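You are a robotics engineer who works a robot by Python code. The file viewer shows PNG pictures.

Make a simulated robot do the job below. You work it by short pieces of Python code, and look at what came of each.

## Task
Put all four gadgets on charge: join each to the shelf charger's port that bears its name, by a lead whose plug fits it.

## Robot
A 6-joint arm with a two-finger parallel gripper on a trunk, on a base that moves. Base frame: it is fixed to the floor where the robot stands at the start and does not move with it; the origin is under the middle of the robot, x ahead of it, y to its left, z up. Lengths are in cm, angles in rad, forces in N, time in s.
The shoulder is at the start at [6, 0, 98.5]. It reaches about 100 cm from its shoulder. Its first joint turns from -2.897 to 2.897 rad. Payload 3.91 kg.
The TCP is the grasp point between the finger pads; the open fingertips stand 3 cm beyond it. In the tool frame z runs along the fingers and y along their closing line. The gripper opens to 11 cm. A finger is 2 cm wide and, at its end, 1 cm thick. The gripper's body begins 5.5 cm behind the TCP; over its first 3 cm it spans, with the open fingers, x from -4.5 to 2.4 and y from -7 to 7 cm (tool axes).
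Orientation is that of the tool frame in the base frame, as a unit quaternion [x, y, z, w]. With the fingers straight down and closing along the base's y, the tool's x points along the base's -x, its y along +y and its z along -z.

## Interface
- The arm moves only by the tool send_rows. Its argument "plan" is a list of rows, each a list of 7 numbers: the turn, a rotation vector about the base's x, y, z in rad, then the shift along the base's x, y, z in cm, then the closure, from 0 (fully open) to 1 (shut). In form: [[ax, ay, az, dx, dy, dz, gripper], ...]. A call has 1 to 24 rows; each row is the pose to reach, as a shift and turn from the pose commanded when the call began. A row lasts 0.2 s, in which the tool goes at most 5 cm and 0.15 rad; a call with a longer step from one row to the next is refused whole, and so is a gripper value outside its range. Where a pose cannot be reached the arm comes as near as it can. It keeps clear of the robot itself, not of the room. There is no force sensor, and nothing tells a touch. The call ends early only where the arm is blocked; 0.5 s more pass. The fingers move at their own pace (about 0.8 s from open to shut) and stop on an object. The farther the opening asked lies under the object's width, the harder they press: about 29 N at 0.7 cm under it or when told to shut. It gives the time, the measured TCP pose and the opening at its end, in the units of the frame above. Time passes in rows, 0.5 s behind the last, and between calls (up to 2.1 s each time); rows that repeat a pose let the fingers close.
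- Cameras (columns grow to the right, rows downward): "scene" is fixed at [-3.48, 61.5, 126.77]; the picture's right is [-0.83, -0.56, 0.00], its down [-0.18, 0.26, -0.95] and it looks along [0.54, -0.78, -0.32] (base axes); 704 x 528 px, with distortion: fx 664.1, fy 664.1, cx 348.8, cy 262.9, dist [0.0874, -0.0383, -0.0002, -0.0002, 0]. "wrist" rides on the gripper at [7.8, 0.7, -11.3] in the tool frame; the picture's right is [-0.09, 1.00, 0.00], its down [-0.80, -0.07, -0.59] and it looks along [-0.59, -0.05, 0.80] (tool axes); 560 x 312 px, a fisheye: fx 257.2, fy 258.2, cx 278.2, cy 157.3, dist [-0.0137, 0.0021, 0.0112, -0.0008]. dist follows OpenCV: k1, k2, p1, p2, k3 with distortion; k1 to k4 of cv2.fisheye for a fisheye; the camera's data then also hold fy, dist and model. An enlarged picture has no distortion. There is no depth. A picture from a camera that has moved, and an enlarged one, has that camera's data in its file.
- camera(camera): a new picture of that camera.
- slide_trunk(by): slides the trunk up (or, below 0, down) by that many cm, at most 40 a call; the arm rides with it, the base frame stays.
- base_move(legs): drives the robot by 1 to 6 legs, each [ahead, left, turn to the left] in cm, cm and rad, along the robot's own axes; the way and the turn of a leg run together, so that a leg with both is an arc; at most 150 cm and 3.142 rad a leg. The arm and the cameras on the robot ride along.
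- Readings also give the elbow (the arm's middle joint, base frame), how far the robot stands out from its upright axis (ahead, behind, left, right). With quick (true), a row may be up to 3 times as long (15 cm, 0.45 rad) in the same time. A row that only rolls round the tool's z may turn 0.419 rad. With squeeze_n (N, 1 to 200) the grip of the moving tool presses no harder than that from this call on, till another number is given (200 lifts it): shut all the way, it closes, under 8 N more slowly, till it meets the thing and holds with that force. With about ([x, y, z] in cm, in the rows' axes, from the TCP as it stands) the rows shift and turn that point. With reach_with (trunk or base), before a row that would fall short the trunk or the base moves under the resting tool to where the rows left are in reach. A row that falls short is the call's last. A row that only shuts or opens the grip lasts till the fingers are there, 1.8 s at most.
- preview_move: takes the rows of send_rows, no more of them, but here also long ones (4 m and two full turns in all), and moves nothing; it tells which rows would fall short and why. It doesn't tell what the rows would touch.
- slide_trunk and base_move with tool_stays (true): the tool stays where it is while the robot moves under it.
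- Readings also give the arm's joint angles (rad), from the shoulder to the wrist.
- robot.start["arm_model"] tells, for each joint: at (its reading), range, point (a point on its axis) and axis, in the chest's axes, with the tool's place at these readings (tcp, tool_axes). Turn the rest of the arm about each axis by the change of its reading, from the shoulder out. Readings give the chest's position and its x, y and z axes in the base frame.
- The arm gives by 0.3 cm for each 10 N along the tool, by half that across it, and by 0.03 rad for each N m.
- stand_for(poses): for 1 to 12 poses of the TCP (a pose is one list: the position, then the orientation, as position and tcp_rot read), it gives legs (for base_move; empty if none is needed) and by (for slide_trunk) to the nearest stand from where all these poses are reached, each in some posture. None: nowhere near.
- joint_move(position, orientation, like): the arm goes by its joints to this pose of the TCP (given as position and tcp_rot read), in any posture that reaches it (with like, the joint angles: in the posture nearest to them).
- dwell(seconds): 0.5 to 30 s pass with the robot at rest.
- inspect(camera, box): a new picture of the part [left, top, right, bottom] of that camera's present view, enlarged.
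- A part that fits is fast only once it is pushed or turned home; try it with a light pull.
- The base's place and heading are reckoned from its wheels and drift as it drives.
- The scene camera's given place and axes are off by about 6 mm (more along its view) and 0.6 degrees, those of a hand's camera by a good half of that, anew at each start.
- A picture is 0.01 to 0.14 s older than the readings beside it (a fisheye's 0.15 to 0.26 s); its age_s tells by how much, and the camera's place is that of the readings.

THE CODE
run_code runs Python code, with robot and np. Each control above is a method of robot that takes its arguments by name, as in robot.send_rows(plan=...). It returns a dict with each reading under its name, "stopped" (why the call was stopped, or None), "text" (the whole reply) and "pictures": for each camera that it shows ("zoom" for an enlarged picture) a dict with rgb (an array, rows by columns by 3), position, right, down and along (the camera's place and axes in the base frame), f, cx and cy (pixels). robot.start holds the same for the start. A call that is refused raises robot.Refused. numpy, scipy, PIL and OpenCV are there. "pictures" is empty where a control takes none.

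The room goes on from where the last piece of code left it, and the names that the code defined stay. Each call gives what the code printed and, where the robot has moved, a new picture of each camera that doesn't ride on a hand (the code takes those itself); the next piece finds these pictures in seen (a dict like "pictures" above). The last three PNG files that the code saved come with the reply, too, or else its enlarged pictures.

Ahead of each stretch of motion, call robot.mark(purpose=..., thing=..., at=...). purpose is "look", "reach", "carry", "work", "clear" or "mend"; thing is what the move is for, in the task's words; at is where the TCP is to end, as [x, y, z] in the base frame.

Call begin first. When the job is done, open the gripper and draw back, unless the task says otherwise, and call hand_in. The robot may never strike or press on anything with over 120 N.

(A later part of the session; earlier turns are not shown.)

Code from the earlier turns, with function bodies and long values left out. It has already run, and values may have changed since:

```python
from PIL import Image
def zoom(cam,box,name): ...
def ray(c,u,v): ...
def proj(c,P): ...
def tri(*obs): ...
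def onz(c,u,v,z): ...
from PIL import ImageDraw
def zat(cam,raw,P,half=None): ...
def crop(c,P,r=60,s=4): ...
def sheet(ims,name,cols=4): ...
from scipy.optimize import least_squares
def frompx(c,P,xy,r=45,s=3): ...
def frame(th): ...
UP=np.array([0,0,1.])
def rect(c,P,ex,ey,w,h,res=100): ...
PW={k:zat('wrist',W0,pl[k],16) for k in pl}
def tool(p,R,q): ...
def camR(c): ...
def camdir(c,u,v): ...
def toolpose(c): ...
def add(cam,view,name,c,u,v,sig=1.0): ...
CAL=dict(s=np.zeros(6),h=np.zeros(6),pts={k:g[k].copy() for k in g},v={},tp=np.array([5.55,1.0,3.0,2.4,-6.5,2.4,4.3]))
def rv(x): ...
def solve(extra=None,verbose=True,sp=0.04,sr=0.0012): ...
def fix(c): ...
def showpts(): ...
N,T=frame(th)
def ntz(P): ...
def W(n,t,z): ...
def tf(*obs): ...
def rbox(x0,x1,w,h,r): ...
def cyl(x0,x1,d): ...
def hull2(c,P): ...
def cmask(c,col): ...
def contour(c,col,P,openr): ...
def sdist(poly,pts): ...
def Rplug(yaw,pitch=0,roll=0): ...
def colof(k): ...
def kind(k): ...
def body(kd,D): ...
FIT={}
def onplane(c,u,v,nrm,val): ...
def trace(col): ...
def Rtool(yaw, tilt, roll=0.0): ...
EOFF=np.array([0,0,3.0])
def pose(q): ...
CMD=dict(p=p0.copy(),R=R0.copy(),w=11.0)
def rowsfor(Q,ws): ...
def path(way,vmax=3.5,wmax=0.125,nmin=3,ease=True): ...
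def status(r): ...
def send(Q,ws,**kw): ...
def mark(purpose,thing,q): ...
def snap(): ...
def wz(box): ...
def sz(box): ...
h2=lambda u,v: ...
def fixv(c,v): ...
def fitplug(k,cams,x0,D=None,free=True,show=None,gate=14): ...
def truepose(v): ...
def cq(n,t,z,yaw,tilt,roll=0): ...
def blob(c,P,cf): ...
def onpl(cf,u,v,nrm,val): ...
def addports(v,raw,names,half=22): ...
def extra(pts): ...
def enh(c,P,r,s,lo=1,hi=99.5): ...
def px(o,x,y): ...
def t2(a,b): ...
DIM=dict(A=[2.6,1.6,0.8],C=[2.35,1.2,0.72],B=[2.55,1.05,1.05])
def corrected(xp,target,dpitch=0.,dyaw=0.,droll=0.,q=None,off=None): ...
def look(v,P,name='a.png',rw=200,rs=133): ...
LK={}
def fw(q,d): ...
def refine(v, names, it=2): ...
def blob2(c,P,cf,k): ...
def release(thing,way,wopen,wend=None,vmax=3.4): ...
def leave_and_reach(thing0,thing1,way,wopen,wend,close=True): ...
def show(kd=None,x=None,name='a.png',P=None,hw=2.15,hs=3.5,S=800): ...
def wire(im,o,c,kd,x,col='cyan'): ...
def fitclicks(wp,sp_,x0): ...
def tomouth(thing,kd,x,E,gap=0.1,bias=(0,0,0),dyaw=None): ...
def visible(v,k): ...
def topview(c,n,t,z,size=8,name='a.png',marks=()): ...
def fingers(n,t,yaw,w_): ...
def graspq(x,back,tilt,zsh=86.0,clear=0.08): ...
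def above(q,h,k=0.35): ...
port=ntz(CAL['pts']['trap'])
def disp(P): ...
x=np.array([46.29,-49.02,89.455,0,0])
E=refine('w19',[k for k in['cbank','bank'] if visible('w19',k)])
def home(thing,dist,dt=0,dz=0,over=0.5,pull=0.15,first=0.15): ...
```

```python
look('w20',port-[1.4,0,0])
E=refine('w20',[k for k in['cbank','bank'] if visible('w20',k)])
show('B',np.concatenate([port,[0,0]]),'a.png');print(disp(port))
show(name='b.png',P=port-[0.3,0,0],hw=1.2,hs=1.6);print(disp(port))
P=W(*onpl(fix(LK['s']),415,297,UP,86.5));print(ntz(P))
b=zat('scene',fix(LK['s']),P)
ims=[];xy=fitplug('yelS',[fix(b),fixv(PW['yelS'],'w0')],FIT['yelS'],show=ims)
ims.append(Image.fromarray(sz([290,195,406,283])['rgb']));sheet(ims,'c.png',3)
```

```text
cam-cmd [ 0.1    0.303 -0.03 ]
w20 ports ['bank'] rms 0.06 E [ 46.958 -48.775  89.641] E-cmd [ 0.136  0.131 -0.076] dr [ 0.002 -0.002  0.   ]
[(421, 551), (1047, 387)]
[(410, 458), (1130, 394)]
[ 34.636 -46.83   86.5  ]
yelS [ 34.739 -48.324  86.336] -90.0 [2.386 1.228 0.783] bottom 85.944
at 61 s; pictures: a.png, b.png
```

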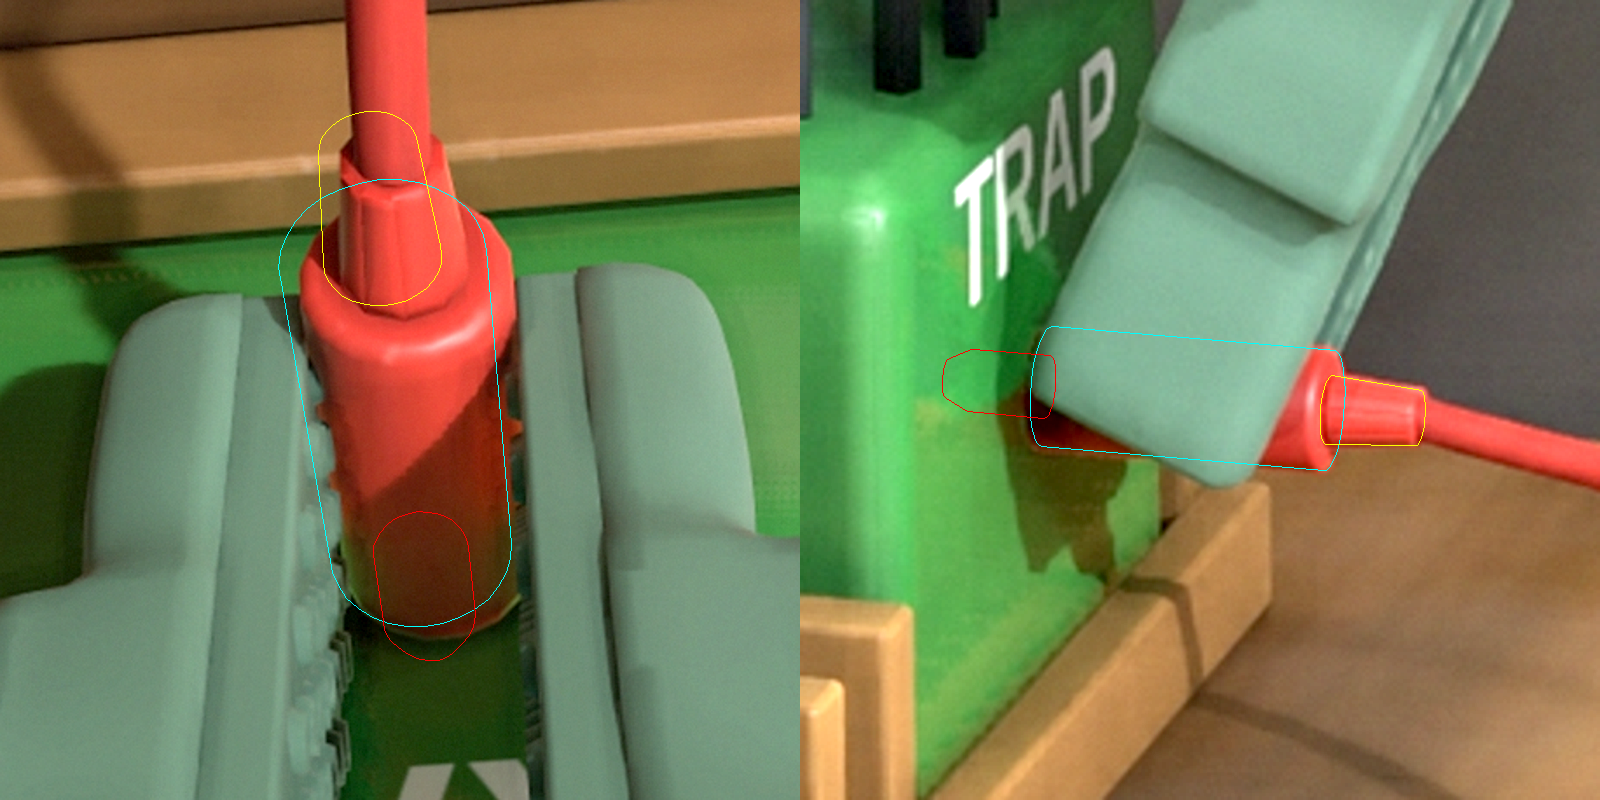

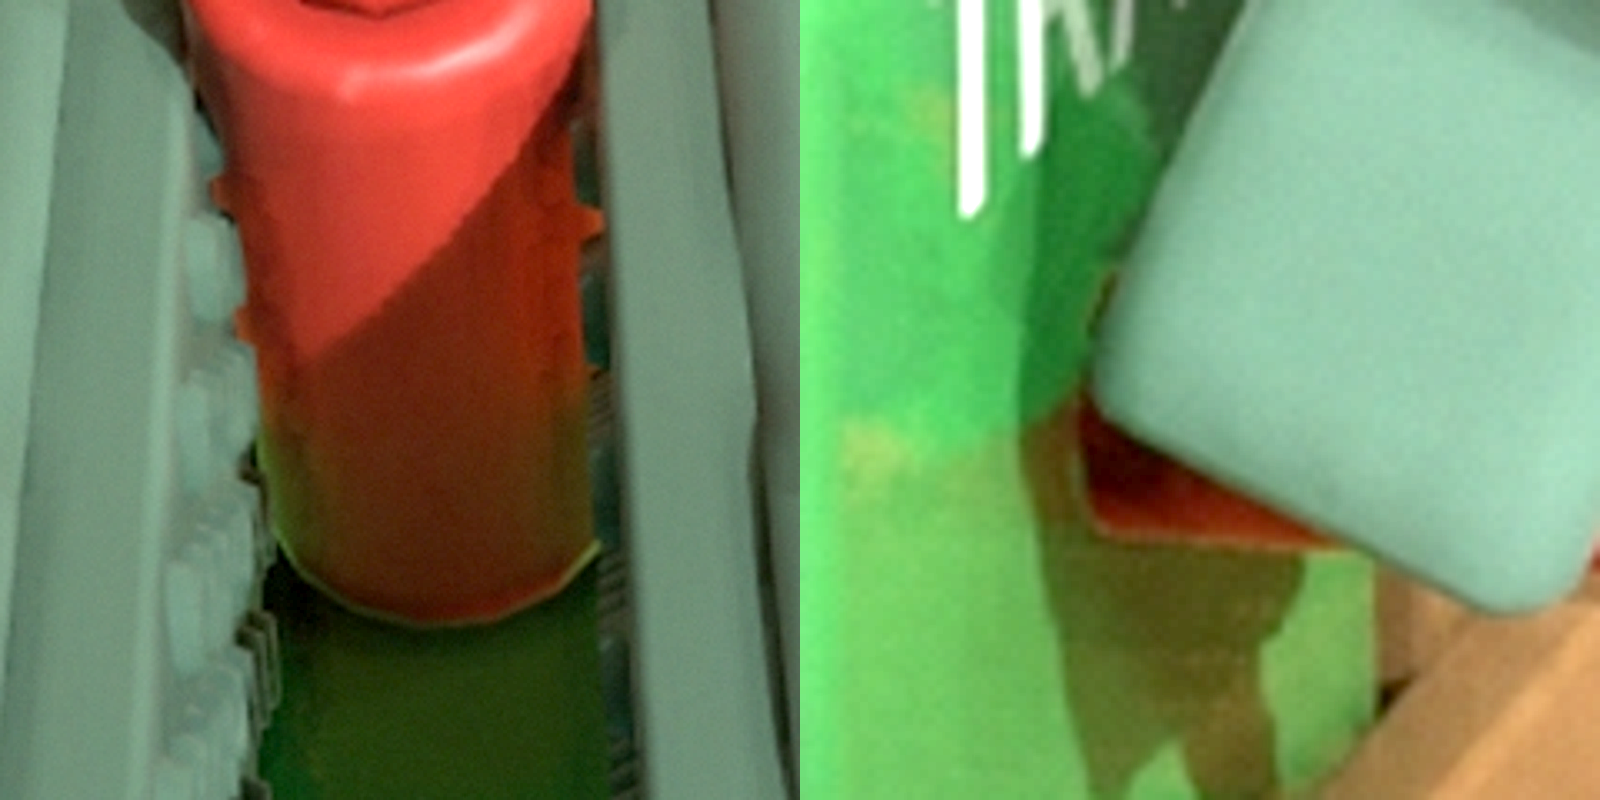

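```python
OFF=np.array([-0.08,0.18,-0.02])
qg=graspq(xy,1.22,10,zsh=85.98,clear=0.1);print(qg)
way=[cq(39.5,-47.5,93.5,-42,18),above(qg,4.2,0.15)+[0.5,0,0,6,1,0],above(qg,1.5,0.18),qg]
q,up,Q,k=release('',way,2.3);print(len(Q),robot.preview_move(plan=rowsfor(Q[:24],[2.8]*24))['text'])
r=leave_and_reach('red lead','yellow lead, small flat plug',way,2.4,2.4)
```

```text
[ 34.819 -47.284  86.274 -90.022  10.      0.   ]
17 every row is in reach
t 61.3 E [ 46.763 -48.732  89.6  ] dp [-0.06   0.155 -0.118] dr [ 0.007 -0.    -0.001] w 2.43 stop None J [0.559, 0.77, 0.0, 1.222, 0.41, 0.916, -1.087] trunk [-40.0, 14.0]
17
t 65.8 E [ 34.92  -47.064  86.223] dp [ 0.079  0.208 -0.048] dr [ 0.004 -0.007 -0.   ] w 1.14 stop None J [0.513, 0.698, 0.0, 1.532, -0.161, 0.785, 0.852] trunk [-40.0, 14.0]
at 66 s; pictures: scene
```

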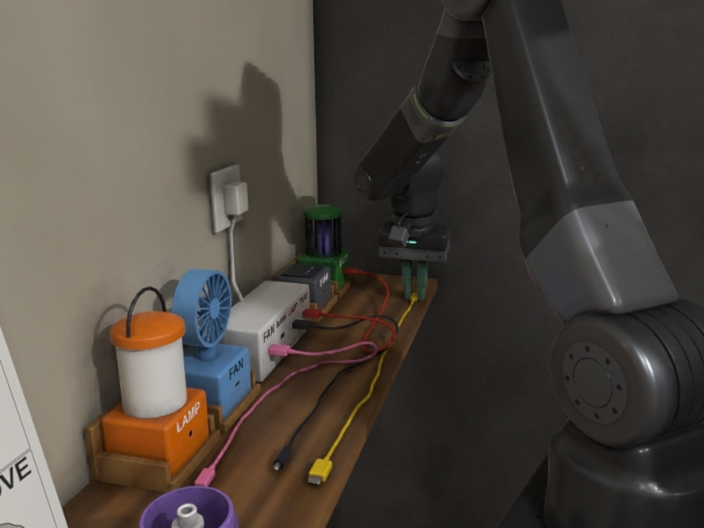

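```python
look('w21',(34.7,-47.3,86.5))
pp,RR=truepose('w21');print(ntz(pp+RR@EOFF),CMD['q'])
DIM['C']=[2.35,1.2,0.75]
show('C',np.concatenate([xy[:4],[0]]),'a.png')
Image.fromarray(sz([290,235,406,323])['rgb']).save('b.png')
```

```text
cam-cmd [-0.097  0.141  0.07 ]
[ 34.729 -47.141  86.343] [ 34.819 -47.284  86.274 -90.022  10.      0.   ]
at 66 s; pictures: a.png, b.png
```

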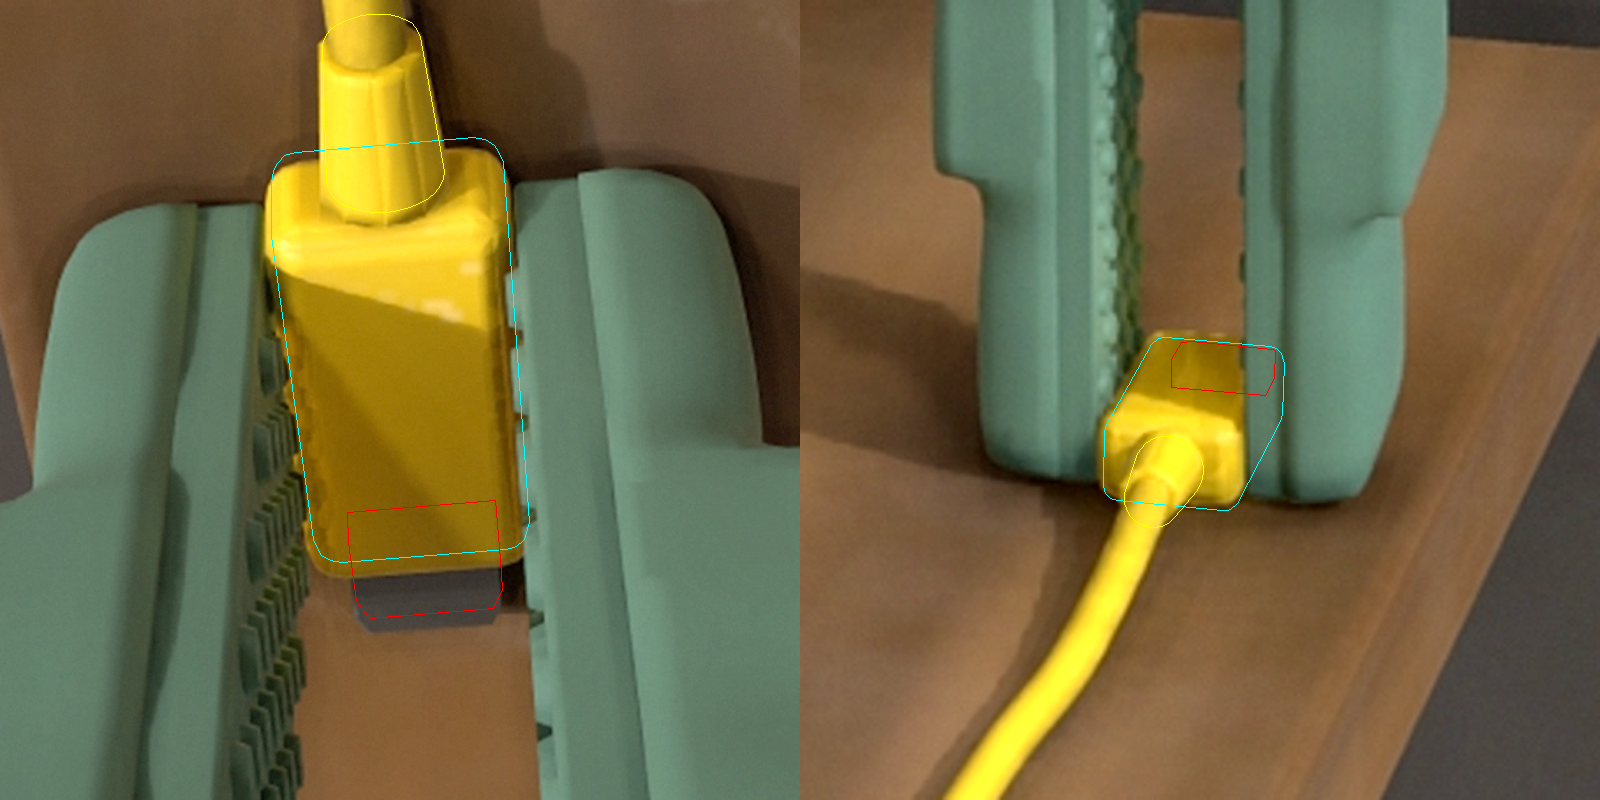

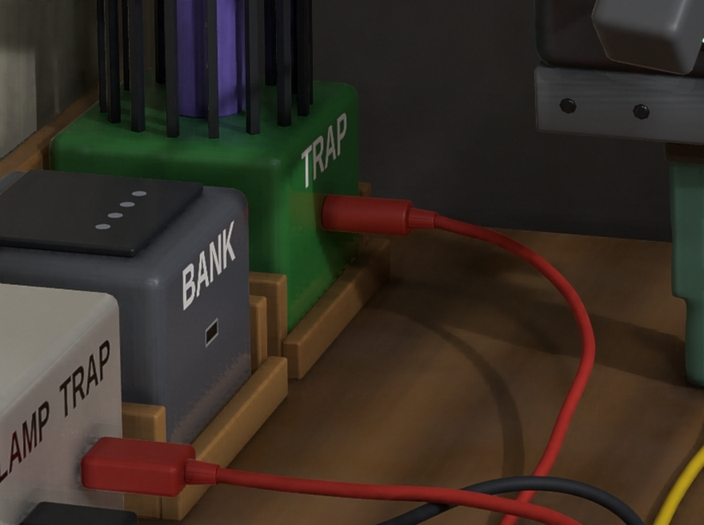

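```python
port=ntz(CAL['pts']['bank'])
qp=cq(port[0]-1.9-0.7,port[1],port[2]-0.08,0,10)
mark('carry','yellow lead to the BANK gadget',qp)
Q=path([cq(35.3,-46.6,90,-80,10),cq(39.0,-42.5,92.3,-42,10),cq(43.3,-38.4,90.6,-8,10),qp],vmax=2.5)
print(len(Q),robot.preview_move(plan=rowsfor(Q[:24],[0]*24))['text'])
r=send(Q,0)
```

```text
16 every row is in reach
t 69.5 E [ 45.587 -37.715  89.555] dp [0.03  0.308 0.069] dr [-0.001  0.    -0.002] w 1.14 stop None J [0.342, 0.646, 0.0, 1.45, 0.133, 0.908, -0.73] trunk [-40.0, 14.0]
at 69 s; pictures: scene
```

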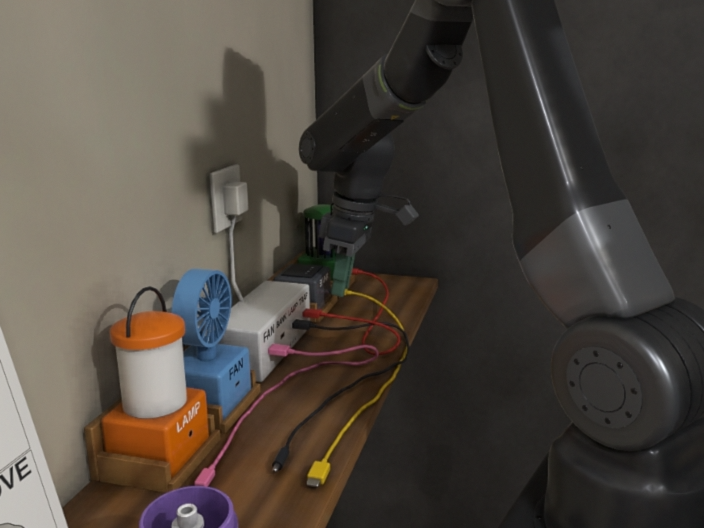

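```python
look('w22',port-[2.0,0,0])
E=refine('w22',[k for k in['cbank','bank','fan'] if visible('w22',k)])
x=np.array([E[0]+1.25,E[1],E[2]+0.08,0,0]);print(x,port)
show('C',x,'a.png');print(disp(port))
show(name='b.png',P=port-[0.6,0,0],hw=1.0,hs=1.4);print(disp(port))
```

```text
cam-cmd [-0.05   0.284  0.086]
w22 ports ['cbank', 'bank'] rms 0.11 E [ 45.534 -37.812  89.505] E-cmd [-0.025  0.207  0.019] dr [-0.004 -0.001 -0.004]
[ 46.784 -37.812  89.585   0.      0.   ] [ 48.079 -37.838  89.546]
[(429, 662), (983, 381)]
[(422, 572), (1034, 384)]
at 69 s; pictures: a.png, b.png
```

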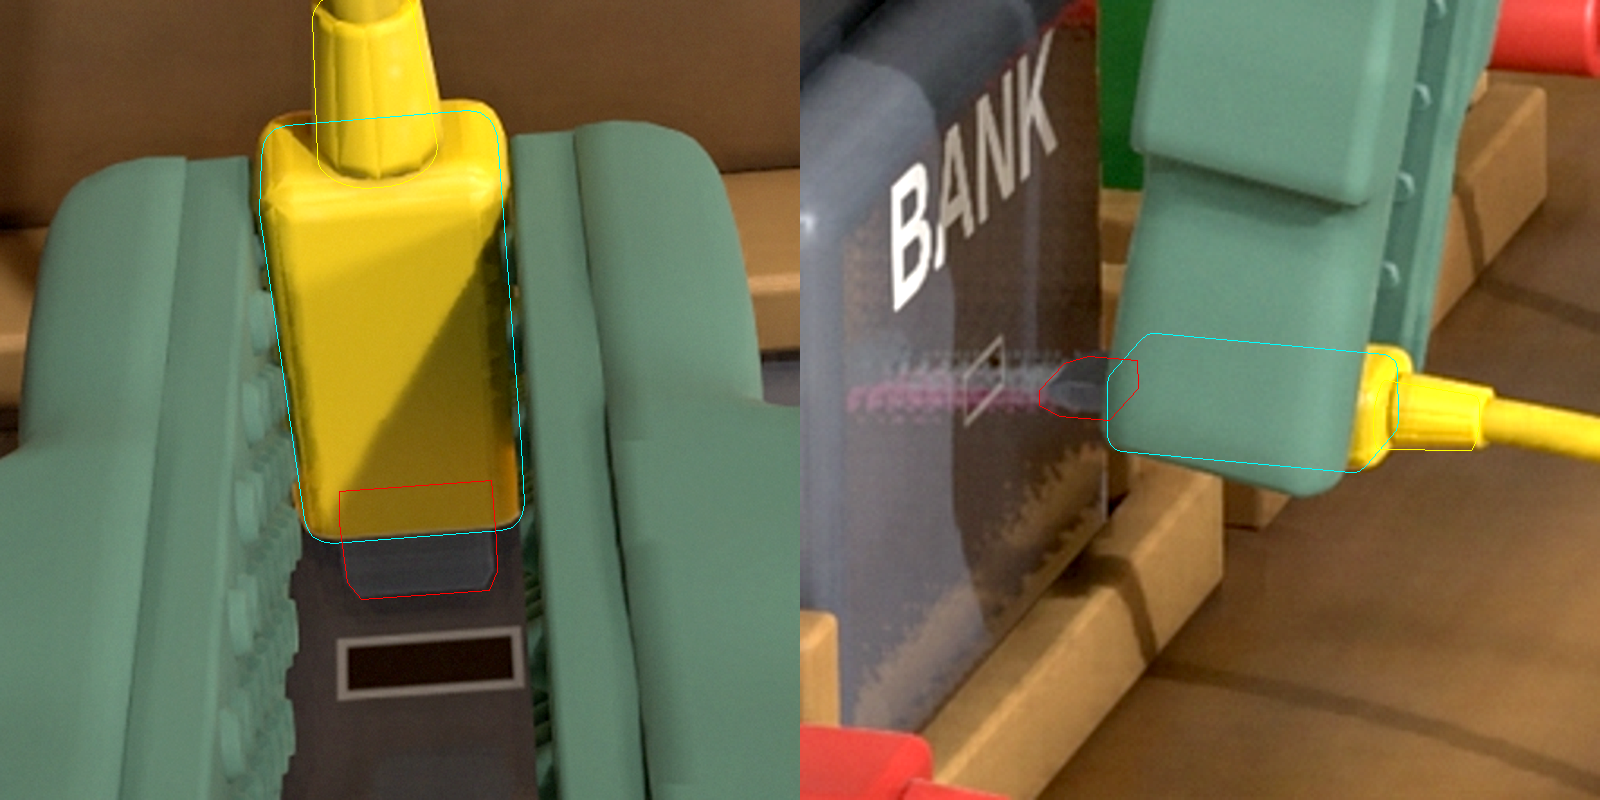

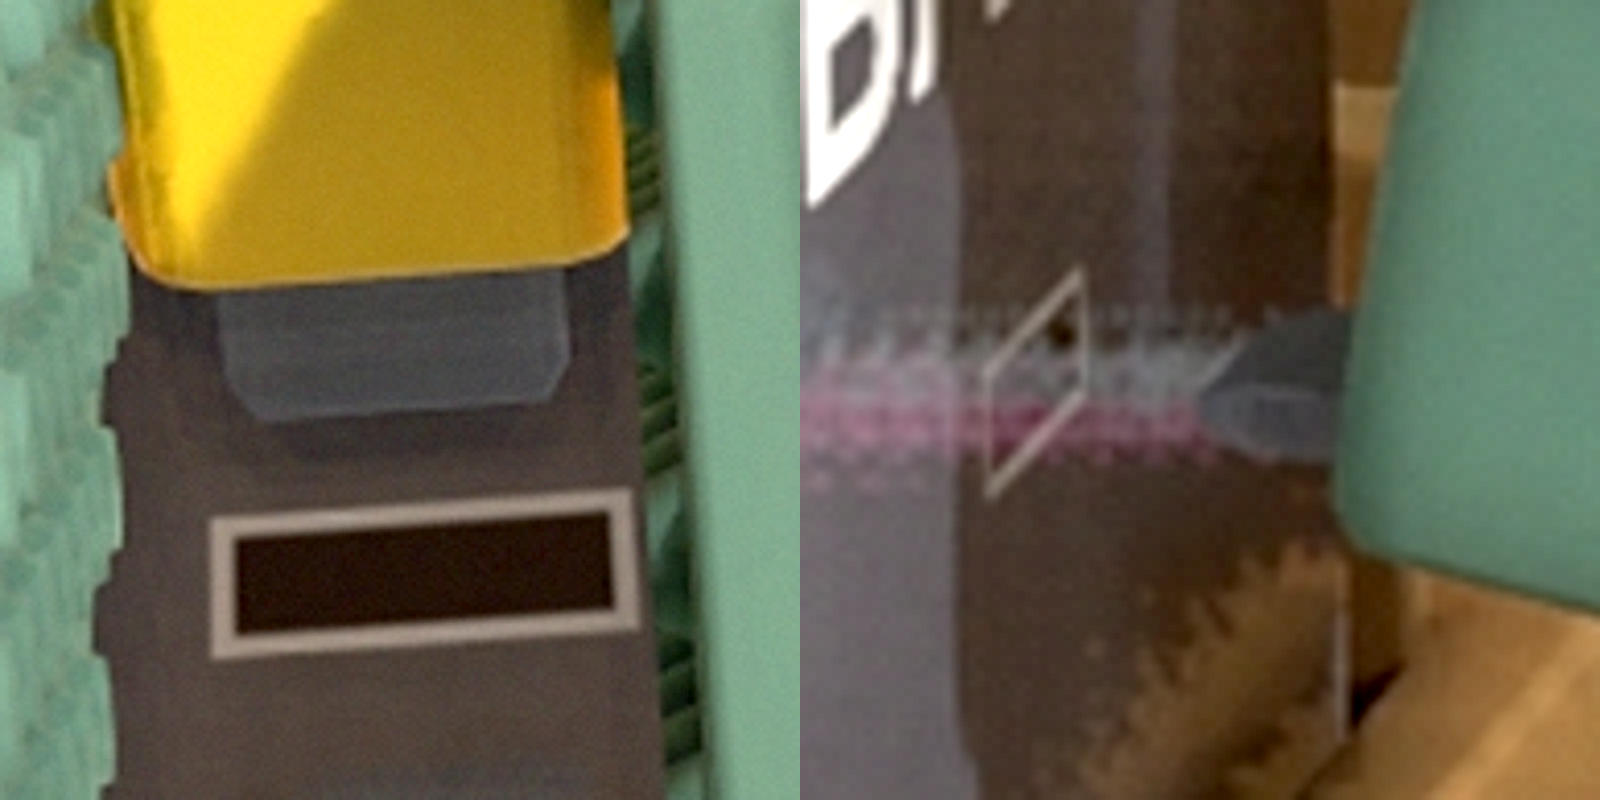

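```python
def tri2(a,b):
    P,e=tri((LK['cw'],*px(LK['o1'],*a)),(LK['cs'],*px(LK['o2'],b[0]-LK['S'],b[1])));return ntz(P),e
P1,e=tri2((571,354),(1252,386));print(P1,e)
print('-t corner',onpl(LK['cw'],*px(LK['o1'],229,379),UP,P1[2]))
print('bottom',onpl(LK['cs'],*px(LK['o2'],1251-800,450),T,P1[1]),'tip',onpl(LK['cs'],*px(LK['o2'],1200-800,405),T,P1[1]-0.06))
print('port',onpl(LK['cw'],*px(LK['o1'],423,573),N,port[0]),onpl(LK['cs'],*px(LK['o2'],1036-800,383),N,port[0]),port)
```

```text
[ 47.148 -37.408  89.775] [0.005, 0.005]
-t corner [ 47.141 -38.24   89.775]
bottom [ 47.159 -37.408  89.545] tip [ 47.359 -37.468  89.669]
port [ 48.079 -37.836  89.551] [ 48.079 -37.866  89.542] [ 48.079 -37.838  89.546]
at 69 s; pictures: none, as the robot has not moved
```

```python
q0=CMD['q']+[0,-0.013,-0.105,0,0,0]
mark('work','yellow lead into the BANK gadget',fw(q0,1.38))
r=send([fw(q0,0.3),fw(q0,0.63)],0)
```

```text
t 70.2 E [ 46.224 -37.79   89.396] dp [0.036 0.24  0.014] dr [ 0.001  0.    -0.004] w 1.14 stop None J [0.335, 0.658, 0.0, 1.435, 0.131, 0.913, -0.719] trunk [-40.0, 14.0]
at 70 s; pictures: scene
```

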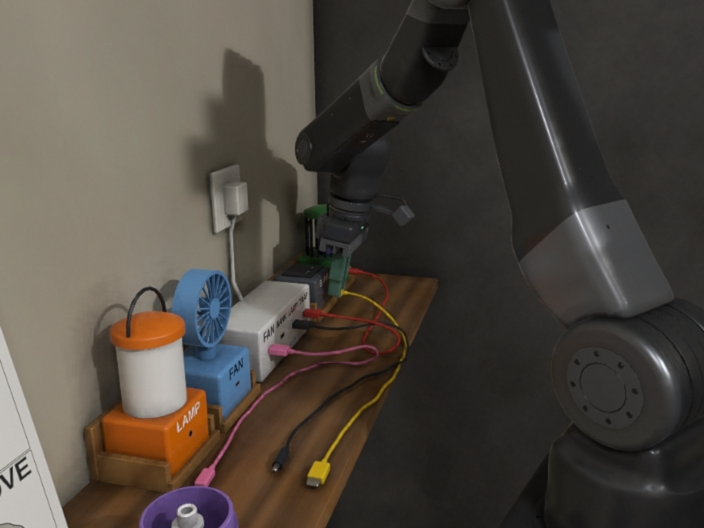

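```python
look('w23',port-[1.4,0,0])
E=refine('w23',[k for k in['cbank','fan'] if visible('w23',k)])
show('C',np.concatenate([port-[0.75,0,0],[0,0]]),name='b.png',P=port-[0.3,0,0],hw=1.0,hs=1.4);print(disp(port))
```

```text
cam-cmd [-0.004  0.203  0.121]
w23 ports ['cbank'] rms 0.09 E [ 46.122 -37.855  89.369] E-cmd [-0.067  0.177 -0.012] dr [-0.004  0.    -0.003]
[(413, 487), (1119, 392)]
at 70 s; pictures: a.png, b.png
```

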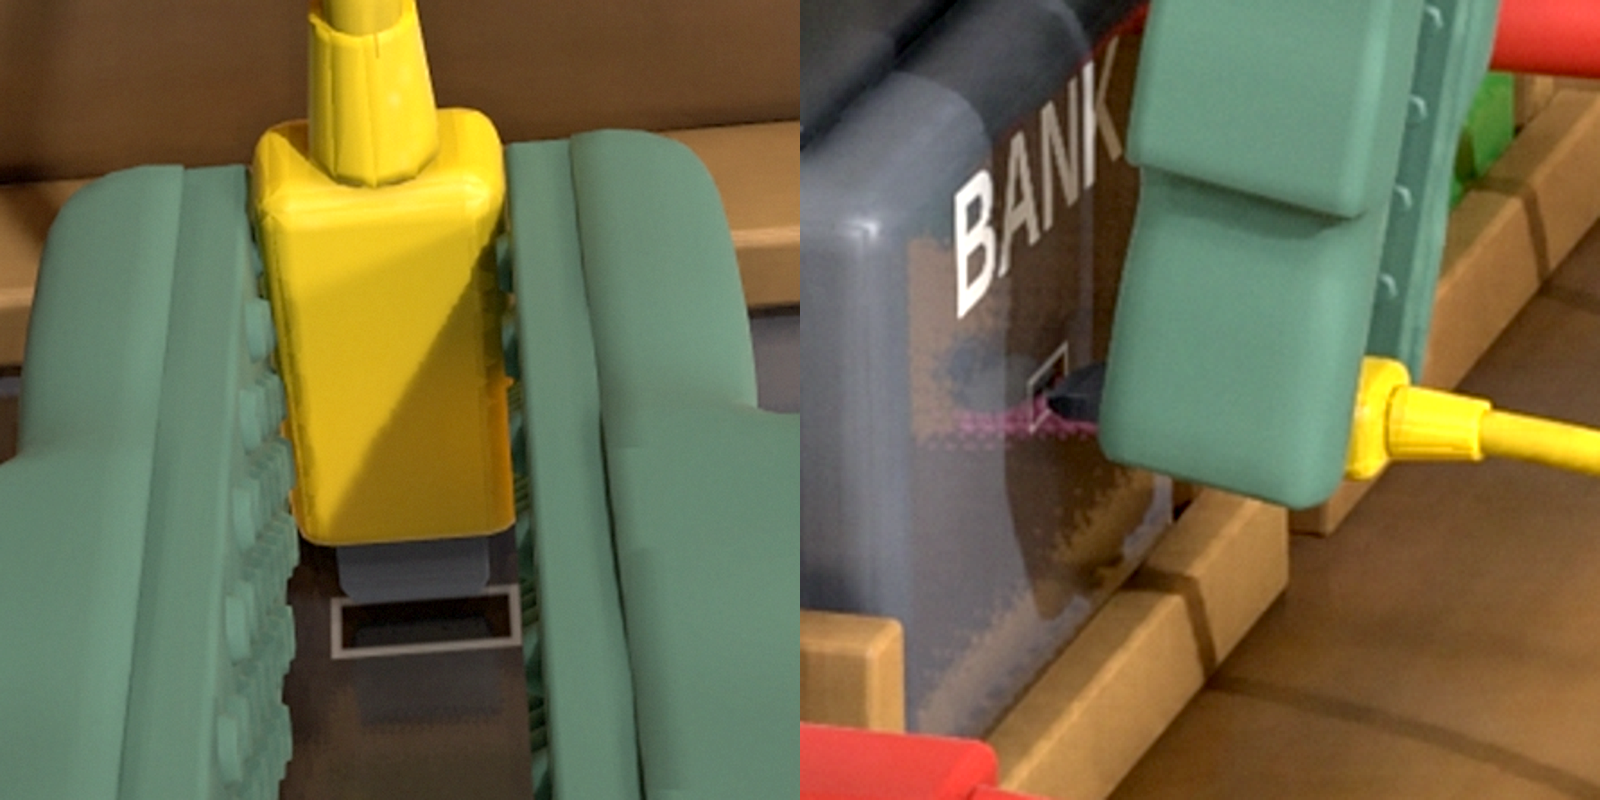

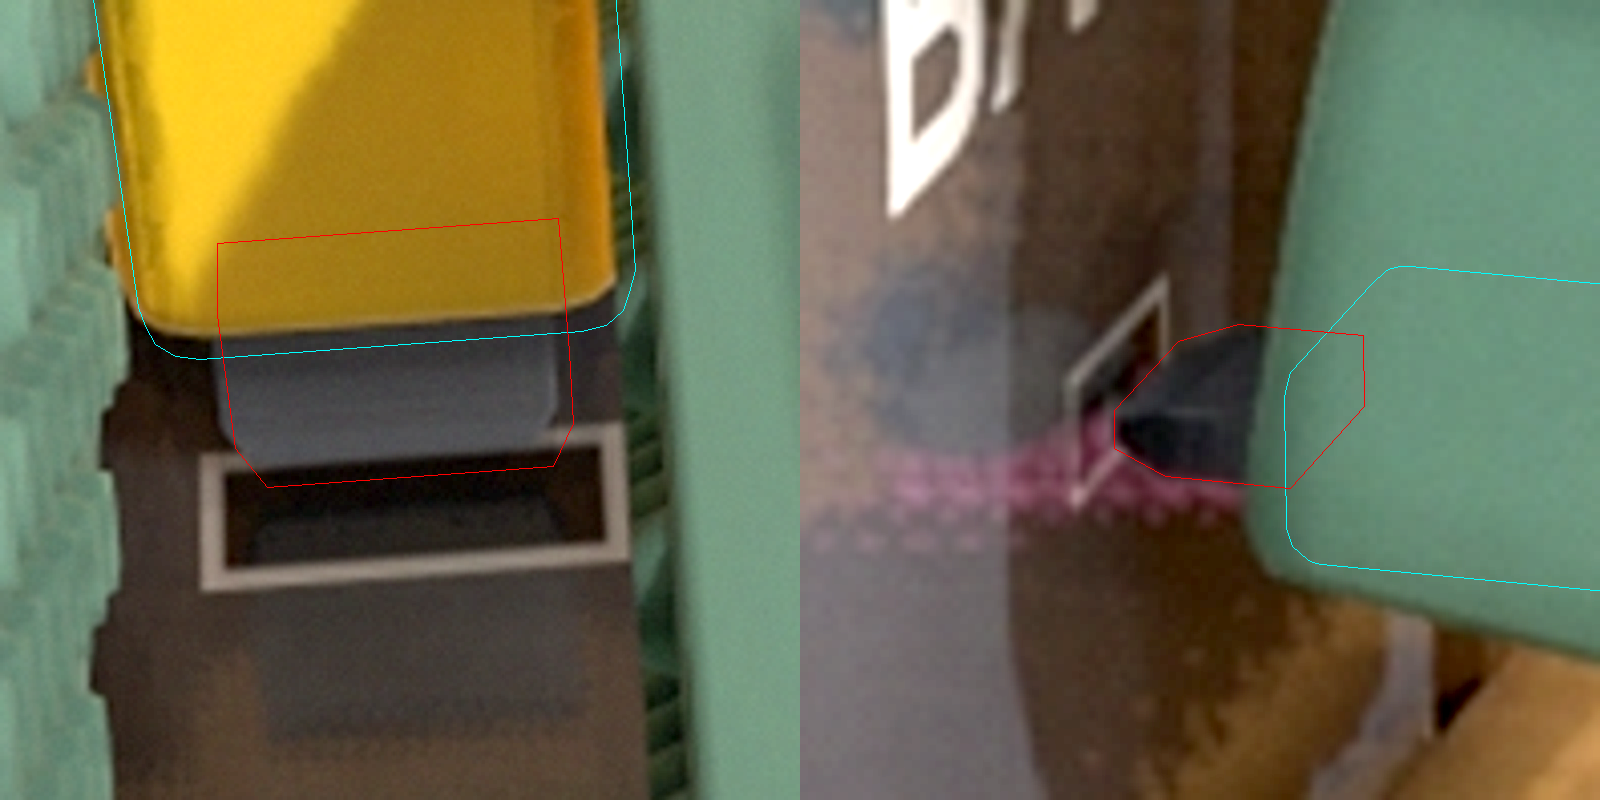

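```python
r=home('yellow lead into the BANK gadget',0.8,0.035,0.04,over=0.45,first=0.08)
```

```text
t 71.3 E [ 47.105 -37.704  89.311] dp [-0.304  0.287 -0.106] dr [ 0.003  0.01  -0.004] w 1.14 stop None J [0.321, 0.672, 0.0, 1.408, 0.12, 0.932, -0.698] trunk [-40.0, 14.0]
t 72.2 E [ 46.993 -37.802  89.427] dp [0.148 0.188 0.004] dr [ 0.003 -0.002 -0.002] w 1.14 stop None J [0.328, 0.665, 0.0, 1.417, 0.134, 0.922, -0.714] trunk [-40.0, 14.0]
at 72 s; pictures: scene
```

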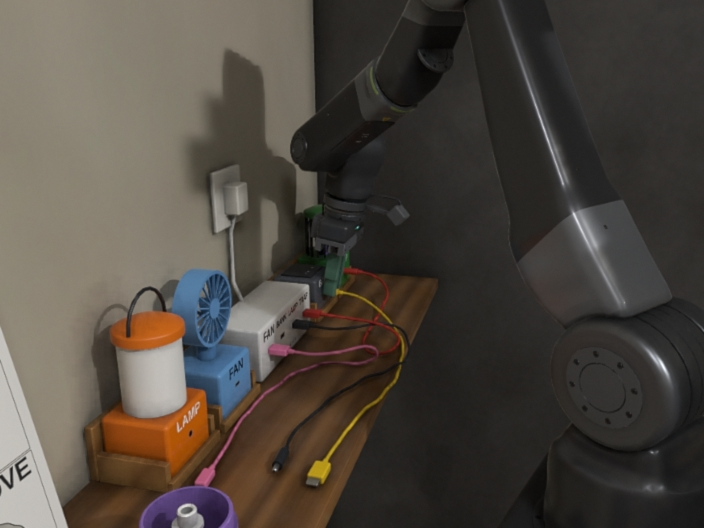

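```python
look('w24',port-[1.3,0,0])
E=refine('w24',[k for k in['cbank','fan'] if visible('w24',k)])
show('C',np.concatenate([port,[0,0]]),'a.png');print(disp(port))
Image.fromarray(sz([170,270,470,495])['rgb']).resize((1408,1050),Image.BICUBIC).save('b.png')
b1=sz([250,425,366,513]);b2=sz([160,425,276,513])
ims=[]
DIM['A']=[2.58,1.65,0.84]
def fit1(k,c,x0,z,gate=14):
    kd=kind(k);D=DIM[kd];x0=np.array(x0,float)
    ci=contour(c,colof(k),W(x0[0],x0[1],z)+Rplug(x0[2])@np.array([-1.2,0,0.3]),0)
    H=lambda x:hull2(c,W(x[0],x[1],z)+body(kd,D)@Rplug(x[2]).T)
    x=x0
    for gt in(gate*2,gate,gate/2):
        cc=ci[np.abs(sdist(H(x),ci))<gt][::2]
        x=least_squares(lambda x:sdist(H(x),cc)+0.5,x,loss='cauchy',x_scale=0.1).x
    im=Image.fromarray(c['rgb']);d=ImageDraw.Draw(im);h=H(x);d.line([tuple(q) for q in h]+[tuple(h[0])],fill='cyan');m=h.mean(0).astype(int)
    ims.append(im.crop((m[0]-160,m[1]-160,m[0]+160,m[1]+160)));print(k,x[:2],np.degrees(x[2]).round(1))
    return np.array([x[0],x[1],z,x[2]])
for nm,(u,v) in dict(yelA=(320,472),blackS=(282,458),pinkS=(206,476)).items():print(nm,onpl(fix(LK['s']),u,v,UP,86.6))
xa=fit1('yelA',fix(b1),[34.6,5.9,np.pi/2],86.41)
xb=fit1('blackS',fix(b1),[39.4,5.0,np.radians(85)],86.52)
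xc=fit1('pinkS',fix(b2),[45.2,9.2,np.radians(92)],86.38)
sheet(ims,'c.png')
```

```text
cam-cmd [ 0.093  0.32  -0.013]
w24 ports ['cbank'] rms 0.06 E [ 47.065 -37.75   89.391] E-cmd [ 0.226  0.246 -0.03 ] dr [ 0.    -0.003 -0.004]
[(421, 580), (1058, 387)]
yelA [34.682  5.089 86.6  ]
blackS [39.238  3.847 86.6  ]
pinkS [45.408  8.603 86.6  ]
yelA [34.849  6.185] 89.7
blackS [39.257  5.056] 93.1
pinkS [45.423  9.557] 94.9
at 72 s; pictures: a.png, b.png, c.png
```

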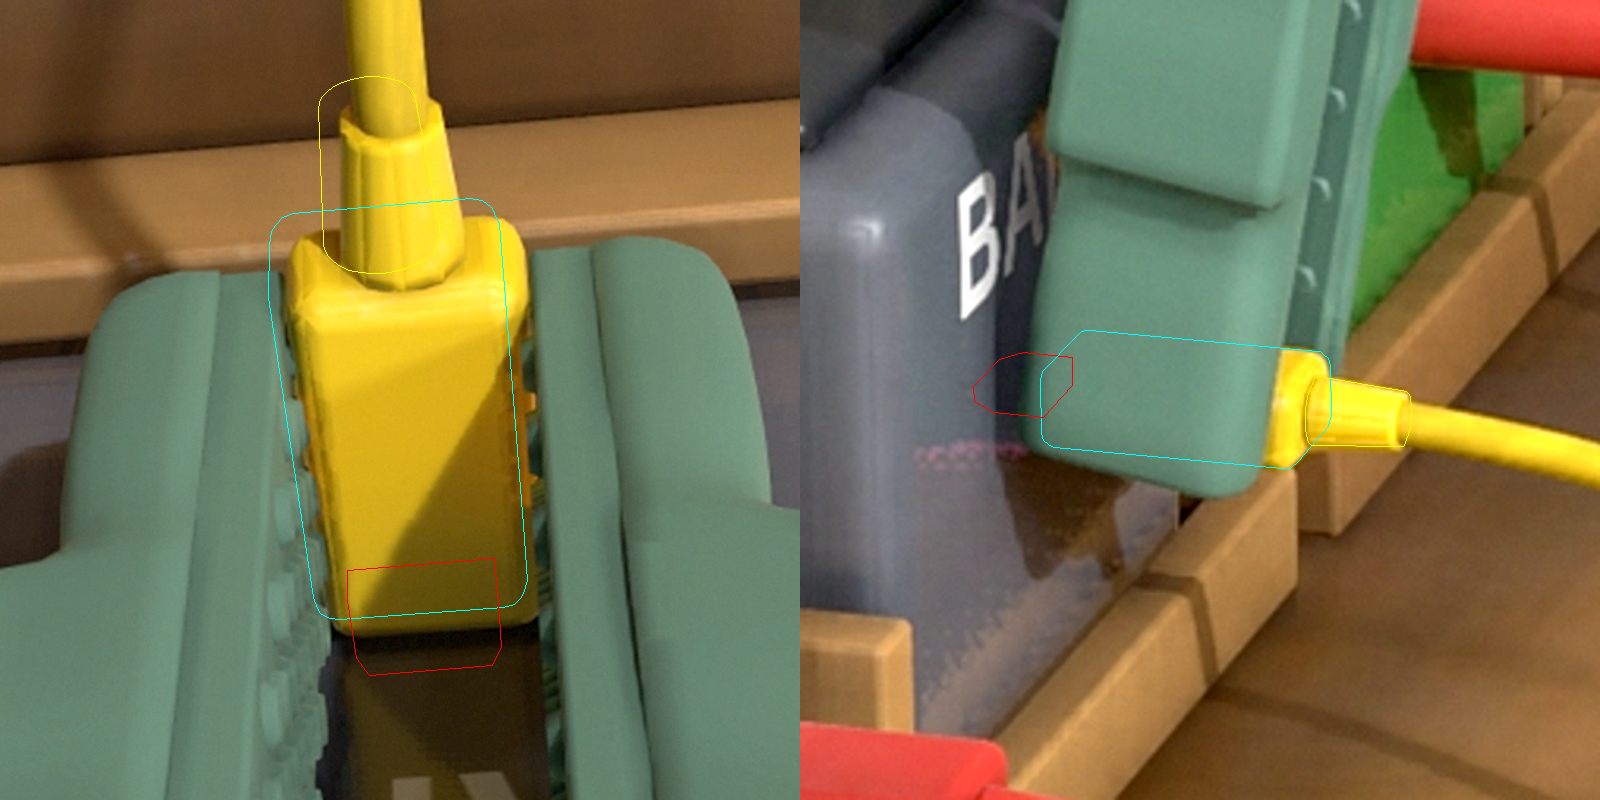

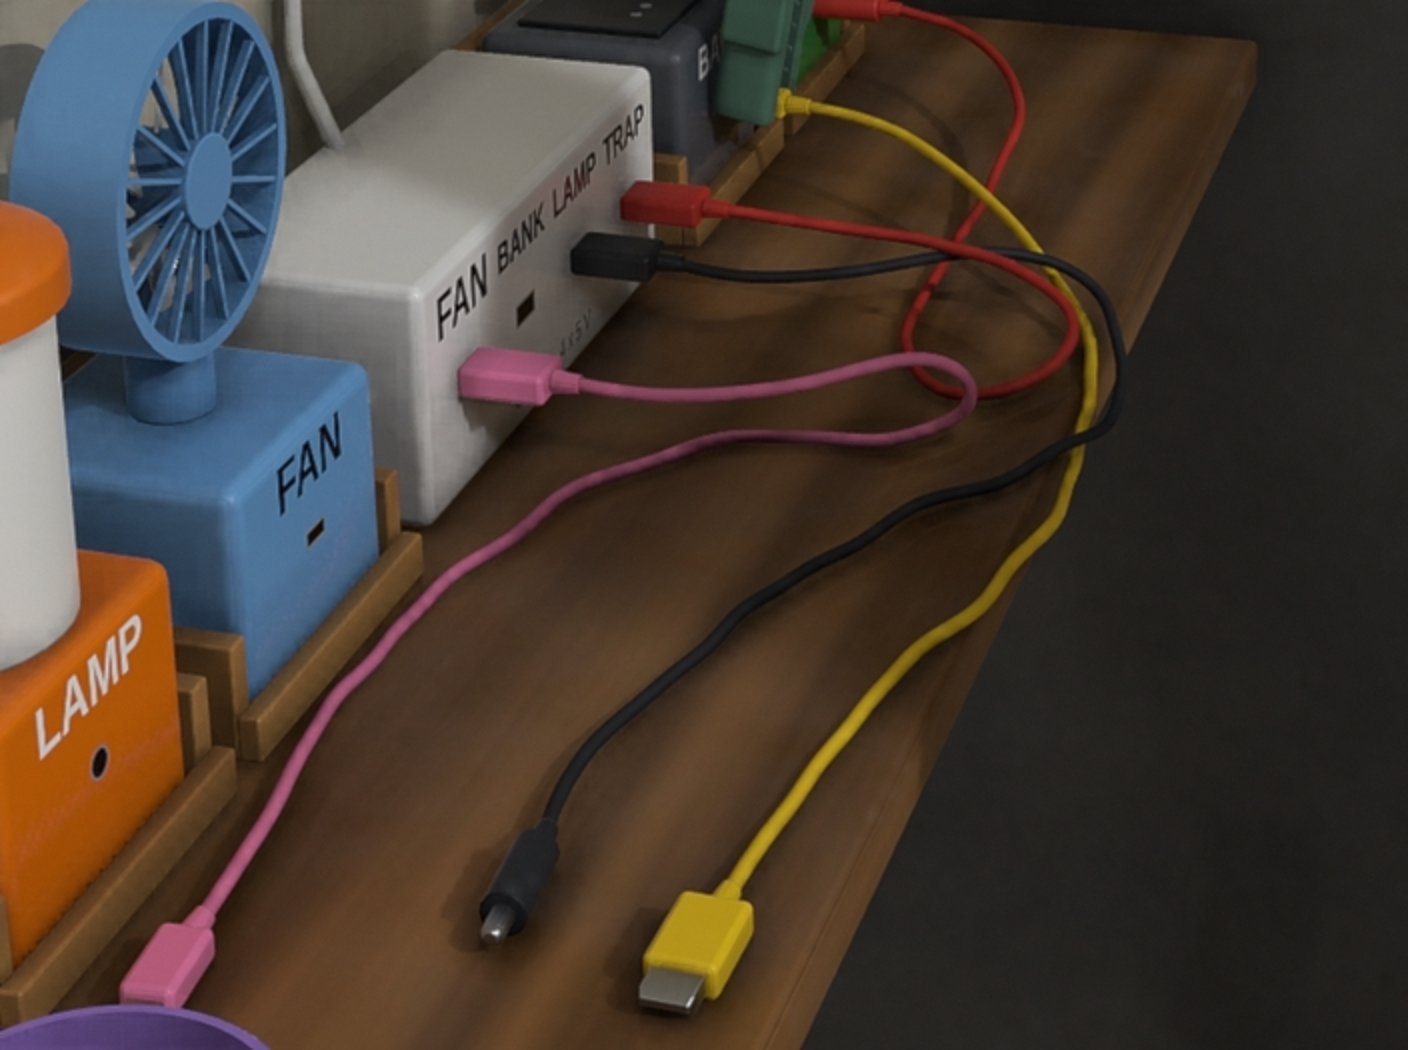

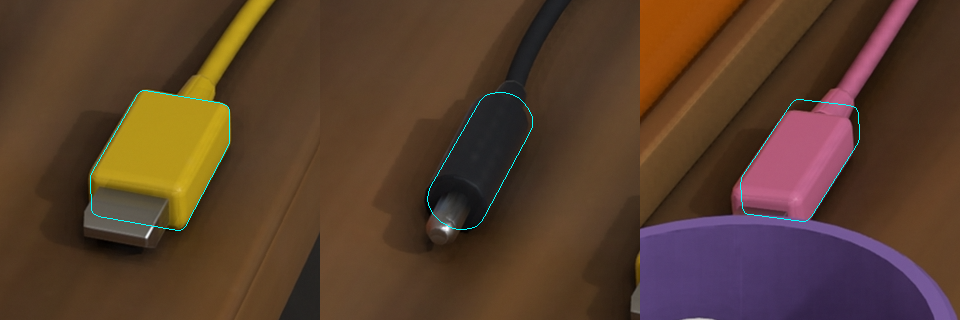

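```python
OFF=np.array([-0.05,0.22,-0.01])
qg=graspq(xa,1.28,10,zsh=86.0,clear=0.1);print(qg)
way=[cq(42.0,-28,96,18,10),cq(37,-6,95.5,65,10),above(qg,4.0,0.3)+[0.2,0,0,-3,0,0],above(qg,1.4,0.2),qg]
q,up,Q,k=release('',way,2.3,vmax=3.4);print(len(Q),robot.preview_move(plan=rowsfor(Q[:24],[2.8]*24))['text'])
r=leave_and_reach('yellow lead','yellow lead, charger plug',way,2.4,2.9)
```

```text
[34.893  4.685 86.284 89.705 10.     0.   ]
19 every row is in reach
t 72.9 E [ 46.837 -37.83   89.427] dp [-0.01   0.155  0.004] dr [ 0.005 -0.003 -0.006] w 2.44 stop None J [0.332, 0.665, 0.0, 1.417, 0.136, 0.922, -0.716] trunk [-40.0, 14.0]
19
t 78.5 E [34.918  4.887 86.354] dp [0.021 0.21  0.072] dr [-0.003 -0.    -0.006] w 1.6 stop None J [-0.625, 0.337, 0.0, 2.075, 0.257, 0.693, -1.445] trunk [-40.0, 14.0]
at 79 s; pictures: scene
```

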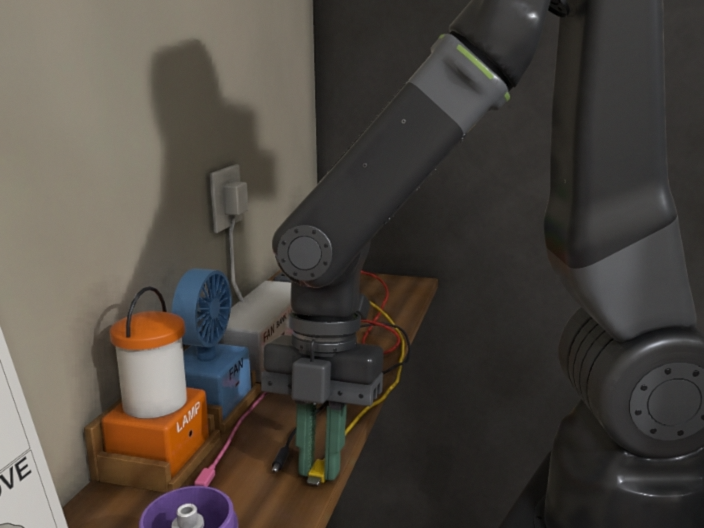

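```python
look('w25',(34.85,5.0,86.5))
E=refine('w25',[k for k in['lamp','fan'] if visible('w25',k)])
show('A',np.concatenate([xa[:4],[0]]),'a.png')
Image.fromarray(LK['w']['rgb']).resize((1120,624),Image.LANCZOS).save('w.png')
a=zat('wrist',fixv(LK['w'],'w25'),W(42.5,6,86.5),70);ca=fixv(a,'w25')
topview(ca,43,5,86.5,size=14,name='b.png')
```

```text
cam-cmd [0.056 0.327 0.092]
w25 ports ['lamp', 'fan'] rms 0.05 E [34.836  5.038 86.262] E-cmd [-0.057  0.353 -0.021] dr [-0.002 -0.002 -0.006]
at 79 s; pictures: a.png, w.png, b.png
```

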